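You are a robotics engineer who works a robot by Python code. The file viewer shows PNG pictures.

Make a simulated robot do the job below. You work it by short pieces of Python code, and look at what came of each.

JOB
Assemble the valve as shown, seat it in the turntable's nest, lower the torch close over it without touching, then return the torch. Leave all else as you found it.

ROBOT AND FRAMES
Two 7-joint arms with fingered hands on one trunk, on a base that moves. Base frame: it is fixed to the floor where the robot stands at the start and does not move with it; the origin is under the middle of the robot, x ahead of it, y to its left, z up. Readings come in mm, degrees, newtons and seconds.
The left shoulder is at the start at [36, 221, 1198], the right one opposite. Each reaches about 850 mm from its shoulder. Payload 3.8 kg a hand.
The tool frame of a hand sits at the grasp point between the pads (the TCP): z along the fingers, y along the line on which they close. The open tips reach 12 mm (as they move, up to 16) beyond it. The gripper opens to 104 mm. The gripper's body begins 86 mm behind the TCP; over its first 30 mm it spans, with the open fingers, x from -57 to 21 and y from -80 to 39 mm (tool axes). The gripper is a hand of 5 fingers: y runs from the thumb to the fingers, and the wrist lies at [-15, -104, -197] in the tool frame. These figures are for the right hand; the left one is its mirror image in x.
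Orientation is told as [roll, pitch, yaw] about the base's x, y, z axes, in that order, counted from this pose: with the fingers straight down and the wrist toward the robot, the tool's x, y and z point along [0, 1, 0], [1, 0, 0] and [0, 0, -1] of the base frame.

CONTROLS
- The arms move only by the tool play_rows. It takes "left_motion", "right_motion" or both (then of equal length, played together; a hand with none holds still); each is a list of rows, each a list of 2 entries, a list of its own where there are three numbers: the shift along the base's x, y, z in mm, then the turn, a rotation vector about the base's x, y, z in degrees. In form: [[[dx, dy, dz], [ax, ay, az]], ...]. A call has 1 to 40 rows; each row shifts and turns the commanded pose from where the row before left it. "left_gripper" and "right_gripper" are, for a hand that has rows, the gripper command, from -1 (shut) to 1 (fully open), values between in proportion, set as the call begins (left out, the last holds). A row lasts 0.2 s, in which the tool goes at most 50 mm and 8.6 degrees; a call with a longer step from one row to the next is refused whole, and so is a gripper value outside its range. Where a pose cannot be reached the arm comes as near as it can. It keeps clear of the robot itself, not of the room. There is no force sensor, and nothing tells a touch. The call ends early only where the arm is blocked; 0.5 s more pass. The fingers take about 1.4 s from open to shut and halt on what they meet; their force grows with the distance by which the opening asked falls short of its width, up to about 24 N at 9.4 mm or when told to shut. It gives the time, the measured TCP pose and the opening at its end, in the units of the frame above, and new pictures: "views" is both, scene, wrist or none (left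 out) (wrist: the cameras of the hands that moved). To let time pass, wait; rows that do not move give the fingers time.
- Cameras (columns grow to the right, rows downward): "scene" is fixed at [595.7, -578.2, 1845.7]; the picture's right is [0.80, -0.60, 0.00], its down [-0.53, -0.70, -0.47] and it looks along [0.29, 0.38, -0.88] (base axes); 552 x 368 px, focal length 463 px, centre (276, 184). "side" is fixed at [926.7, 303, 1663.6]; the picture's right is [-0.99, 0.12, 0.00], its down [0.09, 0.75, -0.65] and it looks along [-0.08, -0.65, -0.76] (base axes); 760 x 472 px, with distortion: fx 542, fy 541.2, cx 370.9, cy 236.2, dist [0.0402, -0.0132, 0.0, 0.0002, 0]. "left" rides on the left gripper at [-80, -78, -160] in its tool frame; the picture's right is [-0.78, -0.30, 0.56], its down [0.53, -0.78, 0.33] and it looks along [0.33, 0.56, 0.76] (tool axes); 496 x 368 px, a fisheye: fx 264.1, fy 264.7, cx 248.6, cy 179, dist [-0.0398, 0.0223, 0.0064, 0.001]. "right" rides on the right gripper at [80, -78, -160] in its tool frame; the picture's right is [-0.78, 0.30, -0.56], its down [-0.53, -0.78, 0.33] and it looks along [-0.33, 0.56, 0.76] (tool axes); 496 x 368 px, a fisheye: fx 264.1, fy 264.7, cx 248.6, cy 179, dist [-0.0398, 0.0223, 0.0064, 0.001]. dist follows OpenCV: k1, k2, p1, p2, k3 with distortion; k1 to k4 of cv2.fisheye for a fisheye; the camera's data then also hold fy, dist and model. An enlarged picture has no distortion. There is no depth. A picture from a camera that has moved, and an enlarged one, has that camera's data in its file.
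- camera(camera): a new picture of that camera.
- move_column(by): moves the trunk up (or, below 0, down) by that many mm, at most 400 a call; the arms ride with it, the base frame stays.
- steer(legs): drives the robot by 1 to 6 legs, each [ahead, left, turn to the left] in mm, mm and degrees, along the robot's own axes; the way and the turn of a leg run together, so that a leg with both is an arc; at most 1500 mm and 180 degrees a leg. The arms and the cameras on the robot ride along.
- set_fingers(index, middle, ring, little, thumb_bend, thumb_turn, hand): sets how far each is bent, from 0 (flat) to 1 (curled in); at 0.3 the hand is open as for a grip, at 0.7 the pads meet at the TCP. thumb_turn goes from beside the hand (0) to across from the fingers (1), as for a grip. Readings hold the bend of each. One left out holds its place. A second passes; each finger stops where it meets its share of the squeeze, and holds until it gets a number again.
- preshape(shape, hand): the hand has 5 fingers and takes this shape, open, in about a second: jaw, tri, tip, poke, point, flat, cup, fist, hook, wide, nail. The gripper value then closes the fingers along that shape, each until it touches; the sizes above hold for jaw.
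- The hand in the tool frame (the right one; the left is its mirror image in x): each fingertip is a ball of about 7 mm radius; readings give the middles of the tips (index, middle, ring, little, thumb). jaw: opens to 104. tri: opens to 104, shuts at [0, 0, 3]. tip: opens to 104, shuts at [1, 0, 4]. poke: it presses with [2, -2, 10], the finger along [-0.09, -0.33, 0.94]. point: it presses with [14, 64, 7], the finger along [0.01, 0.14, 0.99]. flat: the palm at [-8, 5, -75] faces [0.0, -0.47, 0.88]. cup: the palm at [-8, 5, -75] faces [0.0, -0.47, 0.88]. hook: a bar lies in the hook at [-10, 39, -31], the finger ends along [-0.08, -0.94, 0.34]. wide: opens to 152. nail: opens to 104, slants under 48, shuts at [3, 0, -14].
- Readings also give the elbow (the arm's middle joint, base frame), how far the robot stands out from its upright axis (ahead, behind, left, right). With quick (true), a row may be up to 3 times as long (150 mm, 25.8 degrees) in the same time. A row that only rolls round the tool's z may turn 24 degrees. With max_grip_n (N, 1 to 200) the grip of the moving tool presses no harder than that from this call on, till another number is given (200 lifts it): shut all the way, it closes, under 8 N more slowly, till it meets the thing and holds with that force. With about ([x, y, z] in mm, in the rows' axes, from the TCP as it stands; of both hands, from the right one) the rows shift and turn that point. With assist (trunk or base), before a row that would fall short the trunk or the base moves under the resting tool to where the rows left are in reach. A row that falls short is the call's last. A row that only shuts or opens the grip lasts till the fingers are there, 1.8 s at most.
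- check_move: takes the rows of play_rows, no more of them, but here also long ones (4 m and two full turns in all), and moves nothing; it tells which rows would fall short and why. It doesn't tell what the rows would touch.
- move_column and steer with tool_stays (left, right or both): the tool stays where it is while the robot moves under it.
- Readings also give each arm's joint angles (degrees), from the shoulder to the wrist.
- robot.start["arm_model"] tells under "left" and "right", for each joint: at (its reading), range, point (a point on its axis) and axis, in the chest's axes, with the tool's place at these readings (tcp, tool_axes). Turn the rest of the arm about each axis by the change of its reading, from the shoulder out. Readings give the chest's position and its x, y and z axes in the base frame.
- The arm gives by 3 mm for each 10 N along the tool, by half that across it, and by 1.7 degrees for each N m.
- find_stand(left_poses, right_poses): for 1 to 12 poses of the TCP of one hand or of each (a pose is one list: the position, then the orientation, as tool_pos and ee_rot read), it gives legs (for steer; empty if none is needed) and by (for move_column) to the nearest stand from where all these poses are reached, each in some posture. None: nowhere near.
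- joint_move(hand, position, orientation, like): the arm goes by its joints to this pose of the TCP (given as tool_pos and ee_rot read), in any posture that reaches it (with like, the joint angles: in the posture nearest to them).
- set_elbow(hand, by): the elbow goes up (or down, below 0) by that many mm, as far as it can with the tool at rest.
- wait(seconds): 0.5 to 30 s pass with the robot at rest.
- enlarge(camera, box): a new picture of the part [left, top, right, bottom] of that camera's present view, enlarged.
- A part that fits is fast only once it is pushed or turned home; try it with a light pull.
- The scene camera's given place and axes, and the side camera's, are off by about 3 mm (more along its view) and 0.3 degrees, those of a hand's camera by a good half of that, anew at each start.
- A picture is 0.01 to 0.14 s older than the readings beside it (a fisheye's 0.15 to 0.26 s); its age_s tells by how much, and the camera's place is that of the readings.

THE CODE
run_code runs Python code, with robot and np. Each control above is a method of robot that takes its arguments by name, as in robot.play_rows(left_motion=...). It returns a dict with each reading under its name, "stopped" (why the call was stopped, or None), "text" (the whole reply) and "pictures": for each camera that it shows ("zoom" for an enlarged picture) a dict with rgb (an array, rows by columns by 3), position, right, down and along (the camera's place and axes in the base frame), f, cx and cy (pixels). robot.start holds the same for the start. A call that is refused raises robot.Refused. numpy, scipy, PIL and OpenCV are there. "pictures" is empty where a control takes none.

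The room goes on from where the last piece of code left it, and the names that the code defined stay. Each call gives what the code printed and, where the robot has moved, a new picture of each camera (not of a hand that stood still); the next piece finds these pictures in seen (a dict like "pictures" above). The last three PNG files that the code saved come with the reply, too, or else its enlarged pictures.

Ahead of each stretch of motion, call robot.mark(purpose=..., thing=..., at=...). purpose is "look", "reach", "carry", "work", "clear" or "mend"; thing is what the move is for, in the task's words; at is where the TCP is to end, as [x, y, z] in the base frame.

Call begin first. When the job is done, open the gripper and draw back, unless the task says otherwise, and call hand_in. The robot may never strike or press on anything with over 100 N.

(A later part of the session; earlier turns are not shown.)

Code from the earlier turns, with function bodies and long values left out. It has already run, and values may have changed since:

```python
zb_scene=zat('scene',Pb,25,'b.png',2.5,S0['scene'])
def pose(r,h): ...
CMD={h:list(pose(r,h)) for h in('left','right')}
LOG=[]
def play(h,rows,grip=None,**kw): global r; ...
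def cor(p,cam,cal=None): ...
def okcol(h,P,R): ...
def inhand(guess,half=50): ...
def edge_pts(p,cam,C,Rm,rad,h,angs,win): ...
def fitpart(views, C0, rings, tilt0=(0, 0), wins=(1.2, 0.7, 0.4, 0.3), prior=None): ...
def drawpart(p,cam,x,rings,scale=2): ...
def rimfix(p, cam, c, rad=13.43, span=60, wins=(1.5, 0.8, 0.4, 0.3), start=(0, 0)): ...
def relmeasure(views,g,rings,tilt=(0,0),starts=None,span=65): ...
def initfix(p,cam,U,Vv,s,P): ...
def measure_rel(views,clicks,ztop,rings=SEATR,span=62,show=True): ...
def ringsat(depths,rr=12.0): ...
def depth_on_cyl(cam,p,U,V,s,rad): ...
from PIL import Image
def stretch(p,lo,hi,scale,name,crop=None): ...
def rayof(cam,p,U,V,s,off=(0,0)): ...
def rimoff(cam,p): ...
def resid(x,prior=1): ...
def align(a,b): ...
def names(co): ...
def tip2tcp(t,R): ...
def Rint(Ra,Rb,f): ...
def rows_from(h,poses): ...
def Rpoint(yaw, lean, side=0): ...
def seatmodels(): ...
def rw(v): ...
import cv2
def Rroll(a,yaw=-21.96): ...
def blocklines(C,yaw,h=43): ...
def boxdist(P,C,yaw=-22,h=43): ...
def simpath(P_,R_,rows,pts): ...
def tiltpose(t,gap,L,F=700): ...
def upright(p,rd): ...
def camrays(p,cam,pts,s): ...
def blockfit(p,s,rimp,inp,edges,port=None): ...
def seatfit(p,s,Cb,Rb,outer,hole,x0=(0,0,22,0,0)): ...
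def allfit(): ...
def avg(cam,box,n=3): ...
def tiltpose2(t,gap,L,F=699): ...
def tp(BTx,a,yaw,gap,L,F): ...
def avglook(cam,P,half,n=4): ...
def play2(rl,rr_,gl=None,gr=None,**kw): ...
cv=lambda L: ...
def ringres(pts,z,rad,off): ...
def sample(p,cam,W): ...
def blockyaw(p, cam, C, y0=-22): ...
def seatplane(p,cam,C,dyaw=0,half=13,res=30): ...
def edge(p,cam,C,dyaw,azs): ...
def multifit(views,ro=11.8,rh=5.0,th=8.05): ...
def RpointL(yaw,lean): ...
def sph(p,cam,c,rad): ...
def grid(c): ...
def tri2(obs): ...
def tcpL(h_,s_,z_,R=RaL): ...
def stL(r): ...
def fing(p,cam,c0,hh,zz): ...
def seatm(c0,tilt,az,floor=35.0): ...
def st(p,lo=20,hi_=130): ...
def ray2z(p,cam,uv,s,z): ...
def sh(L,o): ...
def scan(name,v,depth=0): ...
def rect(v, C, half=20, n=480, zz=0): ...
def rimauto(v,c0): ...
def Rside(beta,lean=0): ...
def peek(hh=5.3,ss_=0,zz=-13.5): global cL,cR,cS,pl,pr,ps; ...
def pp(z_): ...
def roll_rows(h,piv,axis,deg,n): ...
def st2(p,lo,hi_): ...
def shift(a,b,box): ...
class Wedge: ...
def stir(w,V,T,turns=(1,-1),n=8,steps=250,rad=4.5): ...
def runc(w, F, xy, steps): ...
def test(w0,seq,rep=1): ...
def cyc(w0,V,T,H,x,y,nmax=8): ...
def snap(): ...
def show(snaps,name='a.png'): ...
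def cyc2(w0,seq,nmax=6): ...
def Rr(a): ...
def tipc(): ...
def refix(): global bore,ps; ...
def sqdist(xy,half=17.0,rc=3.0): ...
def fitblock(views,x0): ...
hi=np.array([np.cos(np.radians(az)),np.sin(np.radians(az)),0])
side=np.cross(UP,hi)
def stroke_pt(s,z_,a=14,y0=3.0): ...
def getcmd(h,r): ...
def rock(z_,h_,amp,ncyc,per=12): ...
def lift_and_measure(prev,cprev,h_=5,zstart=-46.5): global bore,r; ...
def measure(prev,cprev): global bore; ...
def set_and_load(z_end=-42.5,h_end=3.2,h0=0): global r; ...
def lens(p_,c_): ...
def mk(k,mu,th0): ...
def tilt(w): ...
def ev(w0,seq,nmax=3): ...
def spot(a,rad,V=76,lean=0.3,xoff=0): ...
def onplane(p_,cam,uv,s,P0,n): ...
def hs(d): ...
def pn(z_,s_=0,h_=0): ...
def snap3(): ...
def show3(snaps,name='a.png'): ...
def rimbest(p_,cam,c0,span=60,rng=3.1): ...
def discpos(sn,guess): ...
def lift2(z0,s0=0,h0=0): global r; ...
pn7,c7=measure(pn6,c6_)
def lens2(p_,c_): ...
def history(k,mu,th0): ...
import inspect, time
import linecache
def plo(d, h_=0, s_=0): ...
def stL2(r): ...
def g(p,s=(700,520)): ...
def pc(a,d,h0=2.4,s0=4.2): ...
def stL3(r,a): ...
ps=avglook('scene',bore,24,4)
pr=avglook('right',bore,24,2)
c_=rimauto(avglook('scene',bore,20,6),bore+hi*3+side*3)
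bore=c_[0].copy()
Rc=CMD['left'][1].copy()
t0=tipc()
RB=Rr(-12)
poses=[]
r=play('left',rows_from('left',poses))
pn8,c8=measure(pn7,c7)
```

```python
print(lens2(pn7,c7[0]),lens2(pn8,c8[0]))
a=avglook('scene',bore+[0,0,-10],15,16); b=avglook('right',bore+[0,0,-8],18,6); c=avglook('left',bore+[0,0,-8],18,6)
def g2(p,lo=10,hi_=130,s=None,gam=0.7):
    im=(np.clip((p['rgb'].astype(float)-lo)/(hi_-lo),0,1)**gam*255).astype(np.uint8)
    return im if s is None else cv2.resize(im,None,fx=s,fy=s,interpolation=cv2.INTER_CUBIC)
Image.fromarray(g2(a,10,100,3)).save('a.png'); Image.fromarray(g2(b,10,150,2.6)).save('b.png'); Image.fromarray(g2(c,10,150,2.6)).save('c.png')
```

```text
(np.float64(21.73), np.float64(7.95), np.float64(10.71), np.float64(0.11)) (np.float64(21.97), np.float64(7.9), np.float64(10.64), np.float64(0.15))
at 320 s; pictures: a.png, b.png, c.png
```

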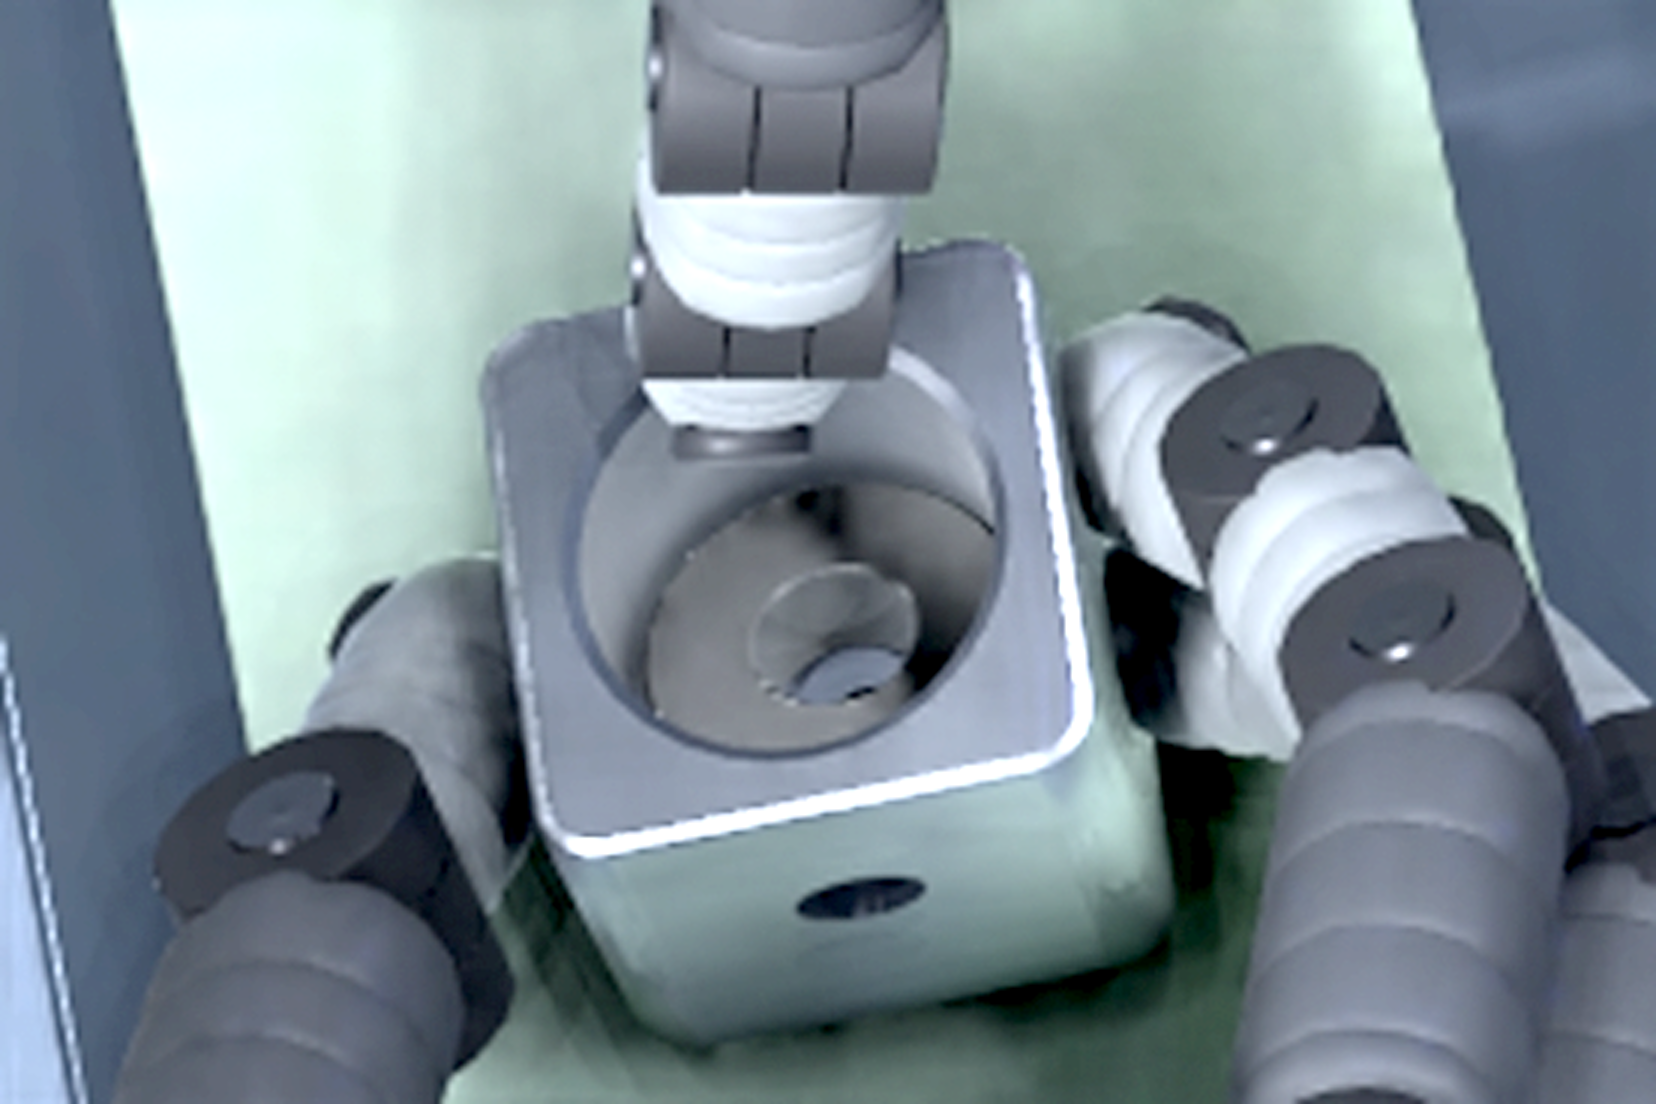

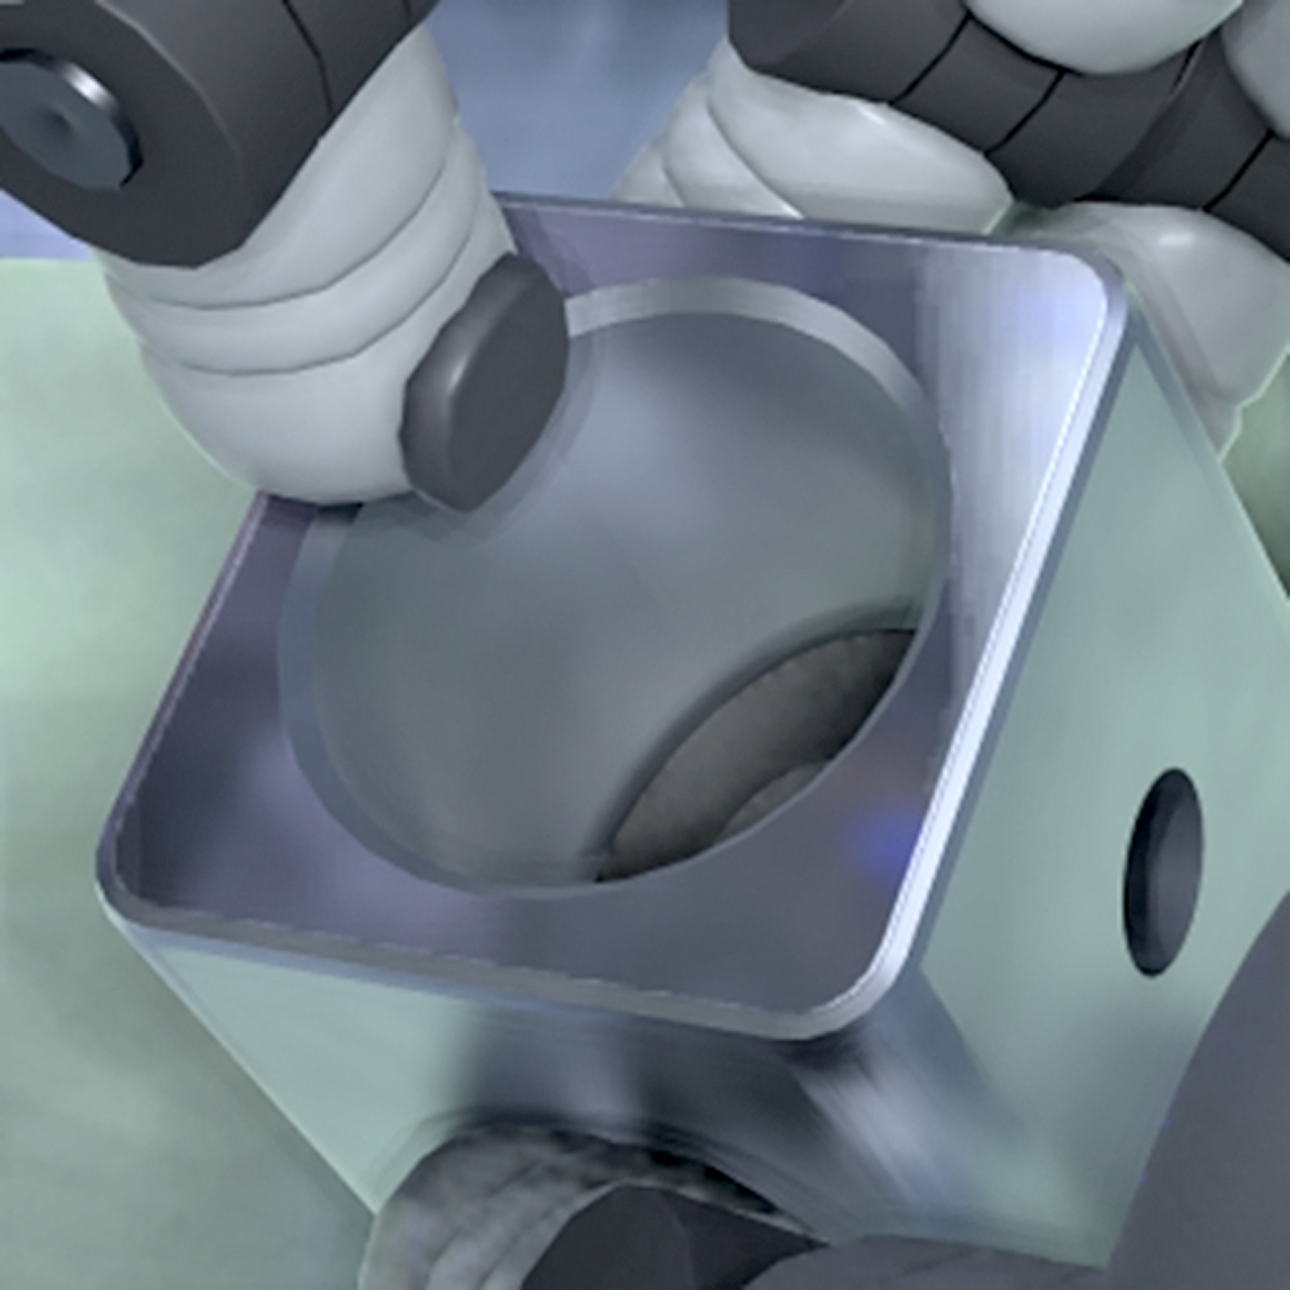

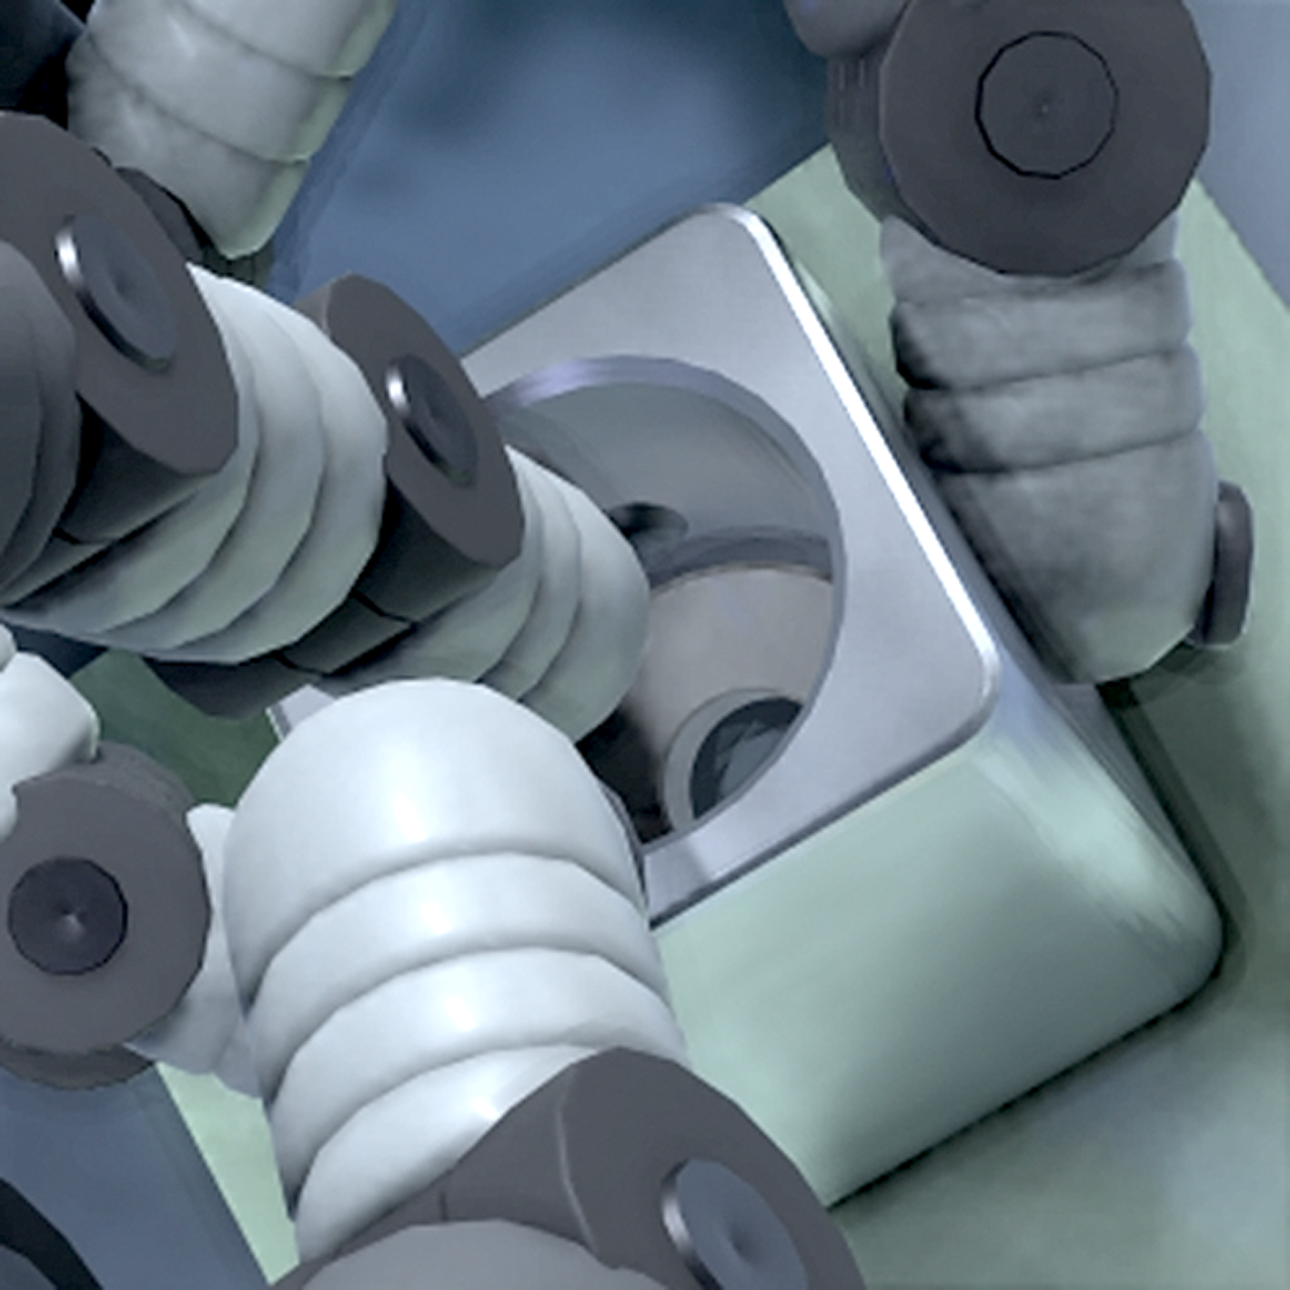

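```python
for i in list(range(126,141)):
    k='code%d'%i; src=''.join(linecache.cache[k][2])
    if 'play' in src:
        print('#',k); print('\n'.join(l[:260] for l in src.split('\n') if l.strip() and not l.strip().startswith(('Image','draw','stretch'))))
print(len(LOG))
for i,(h,c,p) in enumerate(LOG):
    if np.linalg.norm(c-p)>3.5: print(i,h,np.round(c,1),'defl hi/side/z',np.round([(p-c)@hi,(p-c)@side,(p-c)[2]],1))
```

```text
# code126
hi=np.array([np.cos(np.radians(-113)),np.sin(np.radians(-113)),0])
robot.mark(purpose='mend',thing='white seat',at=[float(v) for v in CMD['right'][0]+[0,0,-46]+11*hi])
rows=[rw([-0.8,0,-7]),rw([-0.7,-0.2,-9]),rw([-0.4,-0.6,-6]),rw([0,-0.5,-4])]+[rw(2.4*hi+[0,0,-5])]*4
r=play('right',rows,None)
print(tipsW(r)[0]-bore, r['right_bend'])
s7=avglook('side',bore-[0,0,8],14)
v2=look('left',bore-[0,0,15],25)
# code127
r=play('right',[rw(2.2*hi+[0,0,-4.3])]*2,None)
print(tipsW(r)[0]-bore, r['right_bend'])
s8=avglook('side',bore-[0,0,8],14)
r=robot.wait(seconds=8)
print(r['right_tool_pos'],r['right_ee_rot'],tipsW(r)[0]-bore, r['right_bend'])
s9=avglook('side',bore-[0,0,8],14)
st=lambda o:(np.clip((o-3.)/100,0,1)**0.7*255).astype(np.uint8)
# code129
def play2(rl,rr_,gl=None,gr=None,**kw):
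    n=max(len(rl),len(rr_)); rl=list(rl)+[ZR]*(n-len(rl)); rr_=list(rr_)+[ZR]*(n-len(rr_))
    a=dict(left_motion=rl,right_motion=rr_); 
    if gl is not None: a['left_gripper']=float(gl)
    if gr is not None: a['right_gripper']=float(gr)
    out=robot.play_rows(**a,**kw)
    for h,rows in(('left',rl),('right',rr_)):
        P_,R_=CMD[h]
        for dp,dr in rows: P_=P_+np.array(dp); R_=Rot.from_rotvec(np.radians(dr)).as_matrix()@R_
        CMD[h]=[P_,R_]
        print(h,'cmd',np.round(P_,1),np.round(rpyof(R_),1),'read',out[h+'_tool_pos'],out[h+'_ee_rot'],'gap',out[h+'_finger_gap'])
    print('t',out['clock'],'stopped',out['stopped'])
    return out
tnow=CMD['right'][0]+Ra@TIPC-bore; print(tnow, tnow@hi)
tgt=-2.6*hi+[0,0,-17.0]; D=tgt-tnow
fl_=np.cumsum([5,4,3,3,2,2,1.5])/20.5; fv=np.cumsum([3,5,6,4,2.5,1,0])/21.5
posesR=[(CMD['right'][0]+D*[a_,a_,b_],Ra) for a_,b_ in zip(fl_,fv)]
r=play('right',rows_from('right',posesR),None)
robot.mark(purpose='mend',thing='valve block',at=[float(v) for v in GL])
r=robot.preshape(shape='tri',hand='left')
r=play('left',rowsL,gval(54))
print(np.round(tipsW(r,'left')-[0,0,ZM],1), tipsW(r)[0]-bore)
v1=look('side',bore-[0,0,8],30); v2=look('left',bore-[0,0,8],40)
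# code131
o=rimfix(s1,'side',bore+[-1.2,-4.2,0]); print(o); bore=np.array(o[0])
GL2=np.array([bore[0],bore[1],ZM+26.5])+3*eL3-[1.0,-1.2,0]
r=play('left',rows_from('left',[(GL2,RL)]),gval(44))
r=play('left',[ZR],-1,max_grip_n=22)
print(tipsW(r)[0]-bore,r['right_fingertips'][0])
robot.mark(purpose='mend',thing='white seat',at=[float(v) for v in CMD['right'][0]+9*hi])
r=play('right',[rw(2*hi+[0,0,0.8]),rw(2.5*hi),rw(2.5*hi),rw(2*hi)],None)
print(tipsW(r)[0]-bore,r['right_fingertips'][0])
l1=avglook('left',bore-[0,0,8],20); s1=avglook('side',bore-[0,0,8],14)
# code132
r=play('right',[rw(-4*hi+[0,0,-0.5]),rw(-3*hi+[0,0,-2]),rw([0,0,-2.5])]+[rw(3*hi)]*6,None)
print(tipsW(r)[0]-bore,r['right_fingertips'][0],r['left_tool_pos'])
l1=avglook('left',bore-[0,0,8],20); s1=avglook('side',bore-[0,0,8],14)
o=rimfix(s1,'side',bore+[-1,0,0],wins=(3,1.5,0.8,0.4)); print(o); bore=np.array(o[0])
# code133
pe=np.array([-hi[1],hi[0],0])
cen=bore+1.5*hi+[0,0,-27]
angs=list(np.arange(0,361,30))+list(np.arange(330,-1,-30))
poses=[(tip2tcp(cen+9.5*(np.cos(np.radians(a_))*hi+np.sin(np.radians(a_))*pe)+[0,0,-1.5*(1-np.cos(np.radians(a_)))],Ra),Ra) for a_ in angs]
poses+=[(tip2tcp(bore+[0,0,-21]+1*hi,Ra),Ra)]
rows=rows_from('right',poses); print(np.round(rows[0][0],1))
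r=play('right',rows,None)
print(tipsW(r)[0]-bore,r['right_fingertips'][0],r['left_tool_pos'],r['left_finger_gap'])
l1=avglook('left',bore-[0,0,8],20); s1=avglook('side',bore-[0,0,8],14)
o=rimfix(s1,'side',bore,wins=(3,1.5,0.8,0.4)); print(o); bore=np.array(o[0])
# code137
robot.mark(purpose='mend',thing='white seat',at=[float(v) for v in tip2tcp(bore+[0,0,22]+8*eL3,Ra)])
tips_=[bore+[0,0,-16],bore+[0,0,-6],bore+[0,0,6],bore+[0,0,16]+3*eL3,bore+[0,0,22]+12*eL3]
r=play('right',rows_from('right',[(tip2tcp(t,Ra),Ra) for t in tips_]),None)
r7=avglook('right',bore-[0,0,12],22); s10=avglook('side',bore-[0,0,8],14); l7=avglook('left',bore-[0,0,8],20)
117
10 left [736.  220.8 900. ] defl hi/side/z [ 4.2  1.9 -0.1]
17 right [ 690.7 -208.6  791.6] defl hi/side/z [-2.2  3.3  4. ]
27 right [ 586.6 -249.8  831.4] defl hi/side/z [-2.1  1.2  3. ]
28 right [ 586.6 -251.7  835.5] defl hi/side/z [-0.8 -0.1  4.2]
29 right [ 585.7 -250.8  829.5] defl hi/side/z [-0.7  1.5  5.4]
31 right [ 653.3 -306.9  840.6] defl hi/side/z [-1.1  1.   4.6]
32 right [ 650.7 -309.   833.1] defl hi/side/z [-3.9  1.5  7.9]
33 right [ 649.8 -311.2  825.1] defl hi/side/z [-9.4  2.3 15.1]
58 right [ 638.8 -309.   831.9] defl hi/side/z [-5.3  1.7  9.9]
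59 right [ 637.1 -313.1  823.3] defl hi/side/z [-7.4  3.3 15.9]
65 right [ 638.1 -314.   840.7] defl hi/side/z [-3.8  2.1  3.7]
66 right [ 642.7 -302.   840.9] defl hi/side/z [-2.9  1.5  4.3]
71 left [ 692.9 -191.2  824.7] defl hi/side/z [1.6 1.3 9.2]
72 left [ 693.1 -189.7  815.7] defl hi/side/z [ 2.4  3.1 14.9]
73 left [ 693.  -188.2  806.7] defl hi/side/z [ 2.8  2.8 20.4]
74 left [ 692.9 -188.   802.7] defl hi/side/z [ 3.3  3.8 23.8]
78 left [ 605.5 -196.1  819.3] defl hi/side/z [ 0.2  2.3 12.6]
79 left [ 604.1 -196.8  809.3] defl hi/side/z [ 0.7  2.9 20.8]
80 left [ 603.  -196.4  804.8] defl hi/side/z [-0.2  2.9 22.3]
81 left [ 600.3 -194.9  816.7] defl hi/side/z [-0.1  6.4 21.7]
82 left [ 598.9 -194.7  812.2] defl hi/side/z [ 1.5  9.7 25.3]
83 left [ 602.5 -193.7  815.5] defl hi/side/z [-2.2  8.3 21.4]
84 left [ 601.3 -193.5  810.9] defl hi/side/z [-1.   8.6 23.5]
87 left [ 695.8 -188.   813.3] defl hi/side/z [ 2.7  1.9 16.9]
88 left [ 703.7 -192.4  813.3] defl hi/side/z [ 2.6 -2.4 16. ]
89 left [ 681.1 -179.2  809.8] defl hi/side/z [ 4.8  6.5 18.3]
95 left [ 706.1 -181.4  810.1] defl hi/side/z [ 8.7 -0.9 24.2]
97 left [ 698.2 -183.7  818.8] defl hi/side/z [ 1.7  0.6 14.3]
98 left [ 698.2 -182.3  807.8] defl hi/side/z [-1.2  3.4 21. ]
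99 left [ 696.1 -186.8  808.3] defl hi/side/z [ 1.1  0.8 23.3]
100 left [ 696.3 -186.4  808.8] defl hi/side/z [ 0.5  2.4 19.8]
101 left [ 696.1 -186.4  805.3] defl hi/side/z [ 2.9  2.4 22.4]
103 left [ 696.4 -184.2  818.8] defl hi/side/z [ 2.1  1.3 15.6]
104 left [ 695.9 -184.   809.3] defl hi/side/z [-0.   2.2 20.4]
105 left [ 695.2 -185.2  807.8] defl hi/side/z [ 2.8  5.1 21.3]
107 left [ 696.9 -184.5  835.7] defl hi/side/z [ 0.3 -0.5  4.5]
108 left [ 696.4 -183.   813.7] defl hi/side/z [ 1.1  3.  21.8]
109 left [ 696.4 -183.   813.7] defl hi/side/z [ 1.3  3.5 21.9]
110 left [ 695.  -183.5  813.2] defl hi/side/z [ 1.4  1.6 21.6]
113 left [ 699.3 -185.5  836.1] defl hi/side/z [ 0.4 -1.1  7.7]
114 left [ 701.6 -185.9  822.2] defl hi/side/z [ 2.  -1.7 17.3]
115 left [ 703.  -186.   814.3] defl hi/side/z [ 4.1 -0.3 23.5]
at 320 s; pictures: none, as the robot has not moved
```

```python
def meas0():
    p_=avglook('scene',bore+[0,0,-6],16,14); c_=rimfix(p_,'scene',bore,wins=(0.9,0.4,0.3))[0]
    return p_,np.array(c_),[float(v) for v in lens2(p_,np.array(c_))]
CR=[]
m=meas0(); CR.append(m); print(m[1:])
for i in range(2):
    t_=time.time(); r=robot.wait(seconds=30); w_=time.time()-t_
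    m=meas0(); CR.append(m); print(r['clock'],round(w_,1),m[1:])
A_=rect(CR[0][0],CR[0][1]+hi*4,13,780).astype(float); B_=rect(CR[-1][0],CR[0][1]+hi*4,13,780).astype(float)
Image.fromarray(np.hstack([B_,np.clip(128+4*(B_-A_),0,255)]).astype(np.uint8)).save('a.png')
```

```text
(array([ 657.9 , -237.07,  845.34]), [22.47, 7.86, 10.5, 0.07])
349.5 26.4 (array([ 658.01, -236.09,  845.34]), [22.24, 7.89, 10.57, 0.12])
379.5 28.0 (array([ 658.03, -235.71,  845.34]), [21.79, 7.85, 10.62, 0.26])
at 380 s; pictures: scene, side, a.png
```

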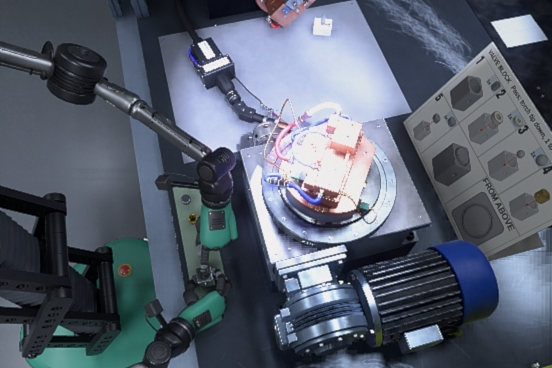

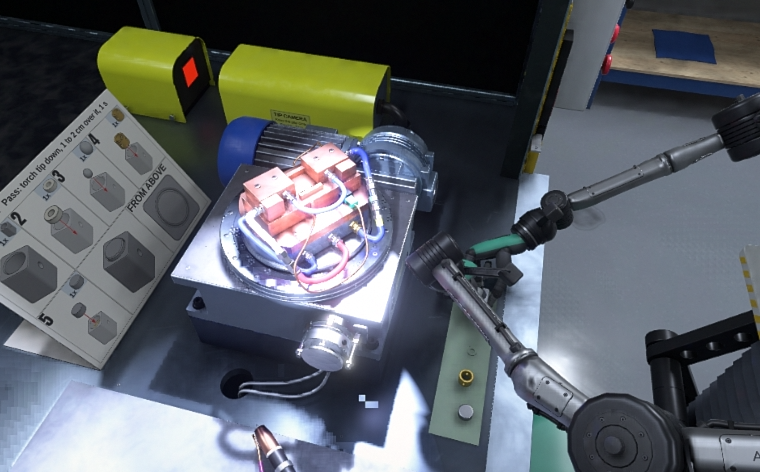

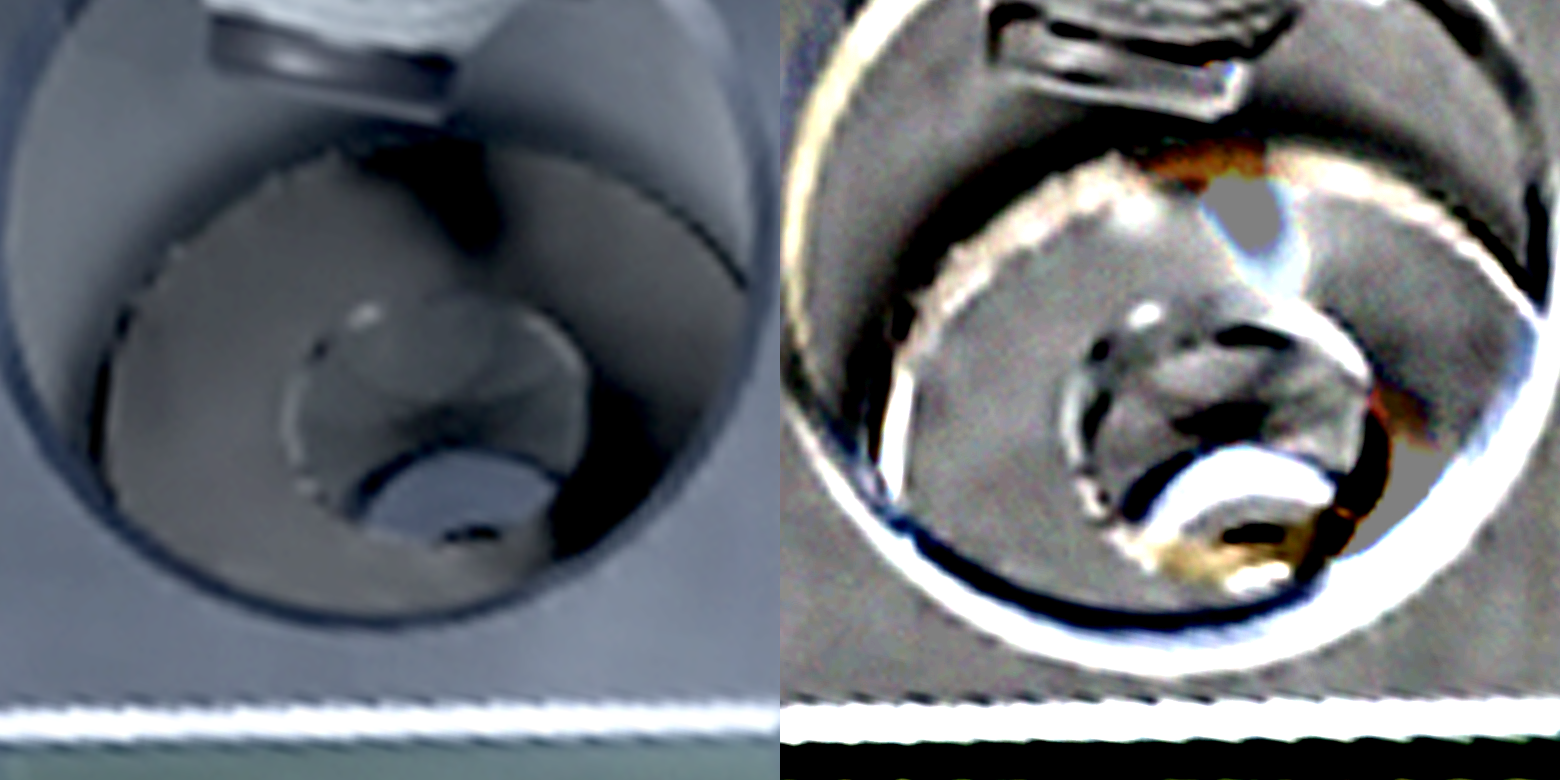

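```python
bore=CR[-1][1].copy()
for i in range(4):
    r=robot.wait(seconds=30)
    m=meas0(); CR.append(m); bore=m[1].copy(); print(r['clock'],m[1:],r['right_tool_pos'])
A_=rect(CR[-3][0],CR[-3][1]+hi*4,13,780).astype(float); B_=rect(CR[-1][0],CR[-1][1]+hi*4,13,780).astype(float)
Image.fromarray(np.hstack([B_,np.clip(128+4*(B_-A_),0,255)]).astype(np.uint8)).save('a.png')
```

```text
409.5 (array([ 658.01, -235.39,  845.34]), [22.0, 7.87, 10.59, 0.17]) [658.2, -236.5, 828.4]
439.5 (array([ 657.99, -235.26,  845.34]), [22.03, 7.91, 10.63, 0.15]) [658.2, -236.5, 828.4]
469.5 (array([ 657.81, -235.16,  845.34]), [21.76, 7.9, 10.67, 0.2]) [658.2, -236.9, 828.0]
499.5 (array([ 657.9 , -235.45,  845.34]), [22.04, 7.92, 10.63, 0.07]) [658.1, -236.9, 828.4]
at 500 s; pictures: scene, side, a.png
```

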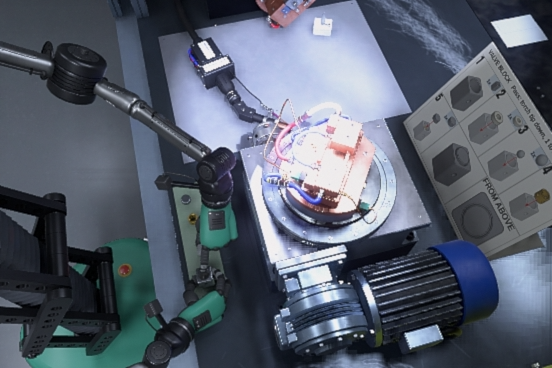

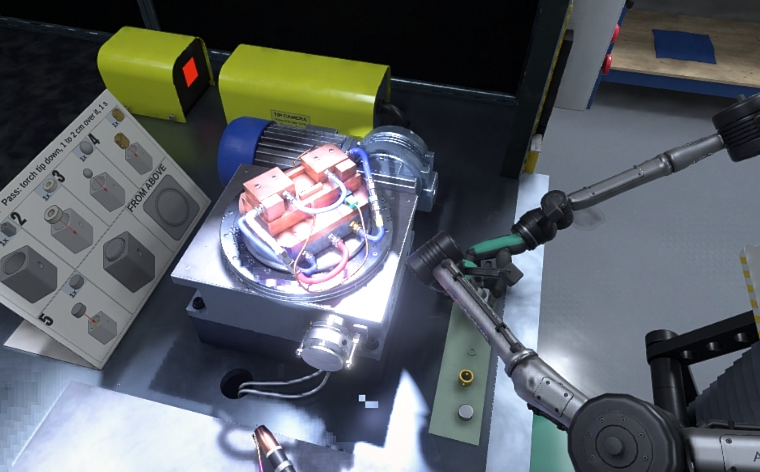

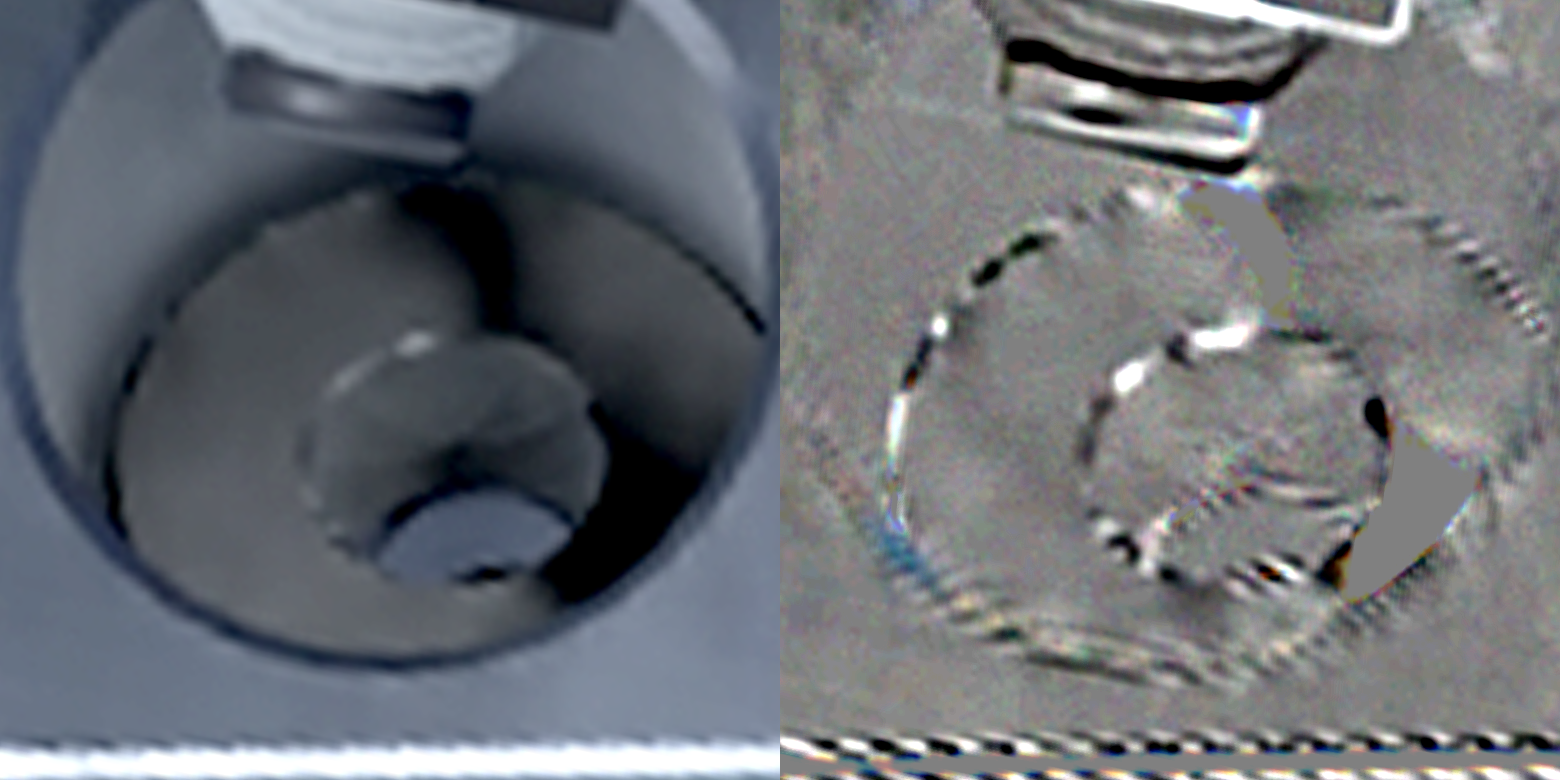

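```python
names=['zb_side','zb_scene','zb_left','zb_right','zp_side1','zp_side2','zp_scene1','zp_scene2','zp_left2','n8s','n9s','m1s']
ims=[]
for n in names:
    p=globals()[n]; im=cv2.resize((np.clip(p['rgb']/190.,0,1)**0.6*255).astype(np.uint8),(520,380),interpolation=cv2.INTER_AREA).copy()
    cv2.putText(im,n,(5,20),0,0.6,(255,0,0),2); ims.append(im)
Image.fromarray(np.vstack([np.hstack(ims[i:i+4]) for i in(0,4,8)])).save('a.png')
```

```text
at 500 s; pictures: none, as the robot has not moved
```

View /tmp/a.png

```text
The path /tmp/a.png does not exist. Please provide a valid path.
```

```python
import os
print(os.getcwd(),os.path.exists('a.png'))
Image.fromarray(np.vstack([np.hstack(ims[i:i+3]) for i in(0,3,6,9)])).save('old1.png')
```

```text
/workdir/runs/start0 True
at 500 s; pictures: old1.png
```

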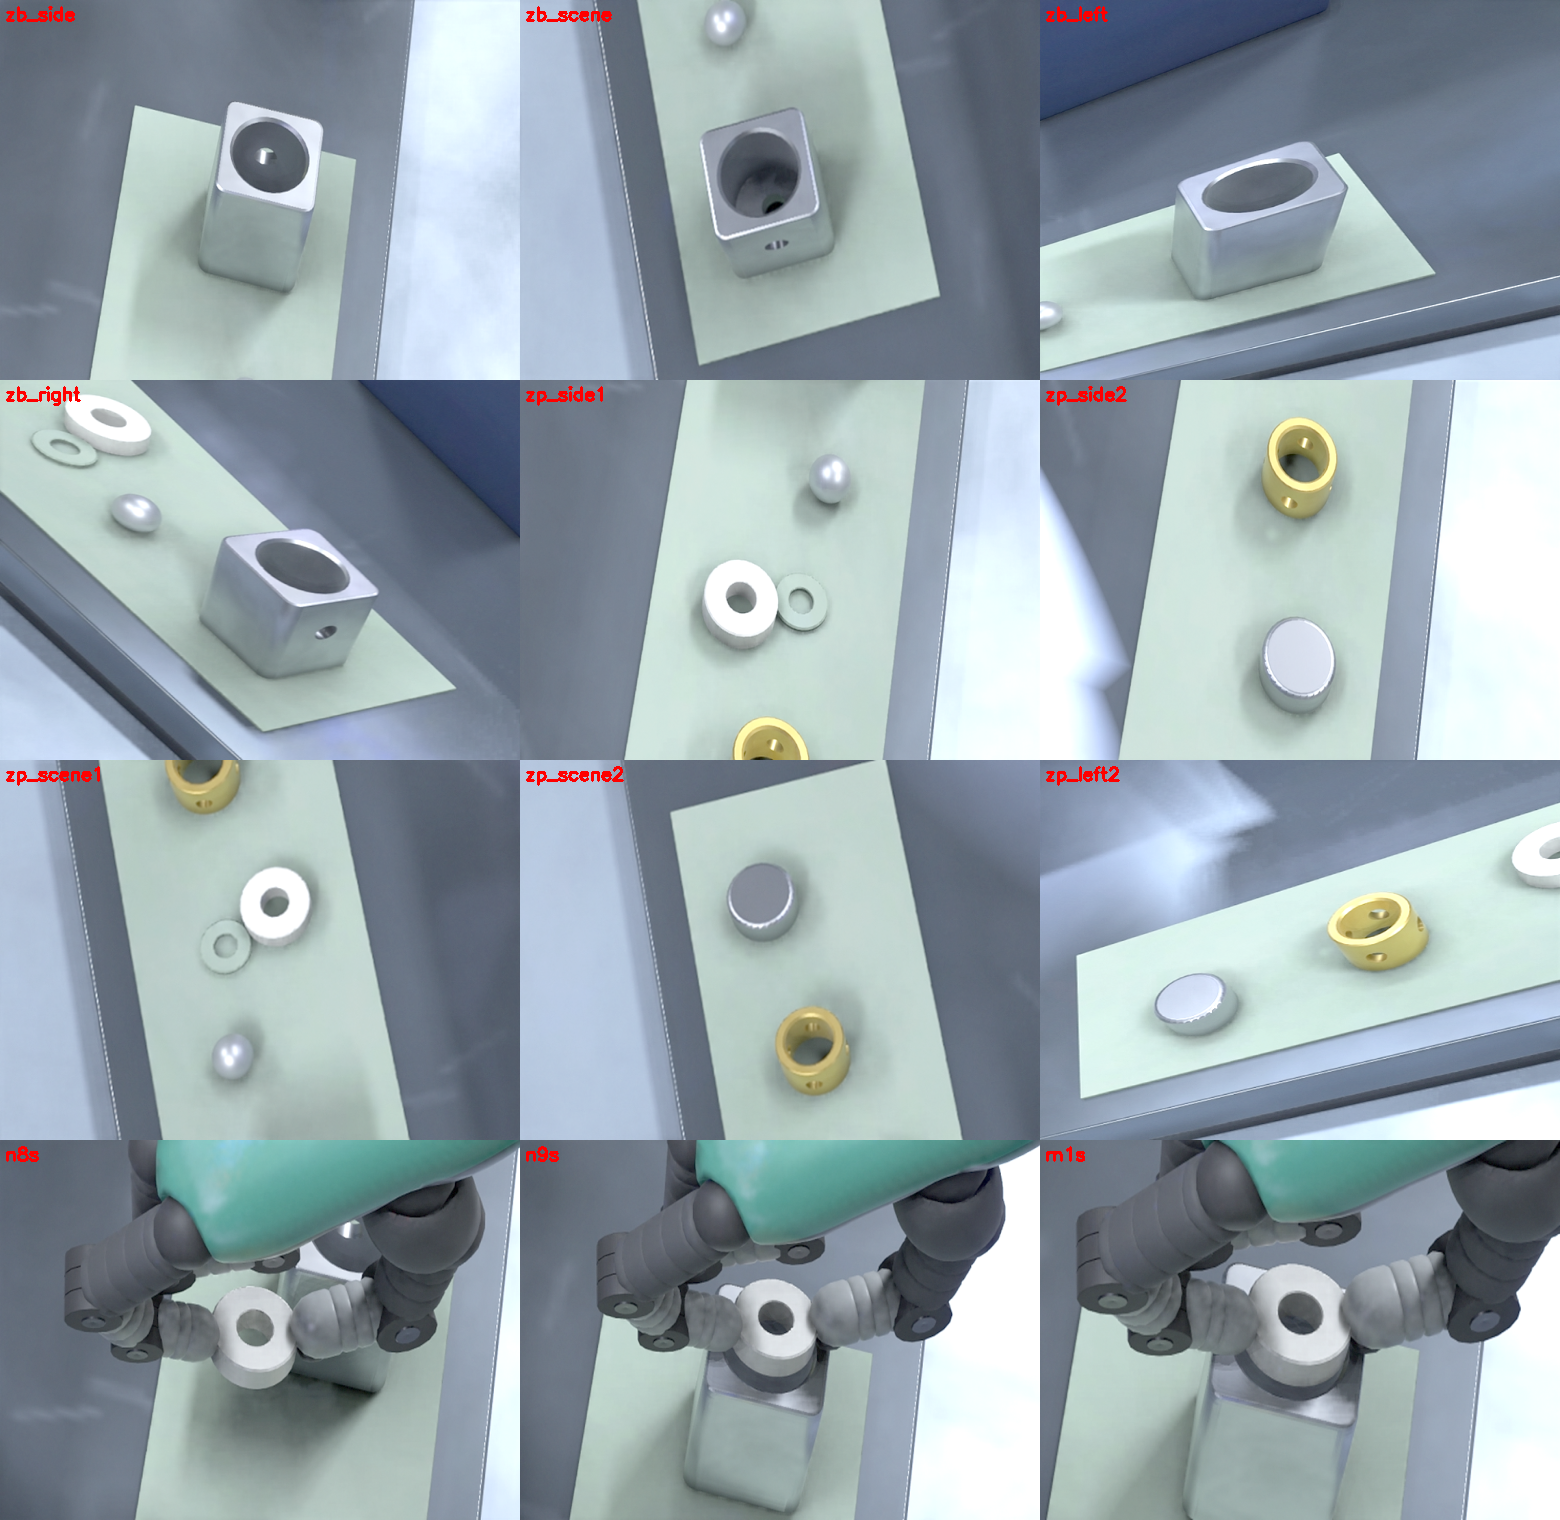

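```python
p=zb_scene; print(p['rgb'].shape,p['f'])
c0_=rimauto(p,np.array([654.5,-239,845.34])); print(c0_)
im=rect(p,c0_[0]+hi*2,17,900).astype(float)
im=(np.clip(im/200,0,1)**0.7*255).astype(np.uint8).copy(); im2=im.copy()
cam=cor(p,'scene')['position']
def app(P):
    t=(c0_[0][2]-cam[2])/(P[:,2]-cam[2]); Q=cam+(P-cam)*t[:,None]-(c0_[0]+hi*2); return np.c_[Q@side,Q@hi]*900/34+450
for d,rr,col in((0,12.5,(255,0,0)),(26,12.5,(255,255,0)),(35,12.5,(0,255,0)),(35,4,(0,255,255)),(43,4,(0,0,255))):
    a_=np.linspace(0,2*np.pi,90); P=c0_[0]+np.c_[rr*np.cos(a_),rr*np.sin(a_),-d+0*a_]
    cv2.polylines(im2,[app(P).astype(np.int32)],False,col,1)
Image.fromarray(np.hstack([im,im2])).save('old2.png')
z_=robot.enlarge(camera='side',box=[0,90,215,370])['pictures']['zoom']; Image.fromarray(cv2.resize(z_['rgb'],None,fx=2,fy=2,interpolation=cv2.INTER_CUBIC)).save('card.png')
z_=robot.enlarge(camera='scene',box=[400,40,552,265])['pictures']['zoom']; Image.fromarray(cv2.resize(z_['rgb'],None,fx=2.6,fy=2.6,interpolation=cv2.INTER_CUBIC)).save('card2.png')
```

```text
(368, 552, 3) 3405.1
(array([ 652.32, -238.31,  845.34]), np.float64(0.016539874484781534))
at 500 s; pictures: old2.png, card.png, card2.png
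```

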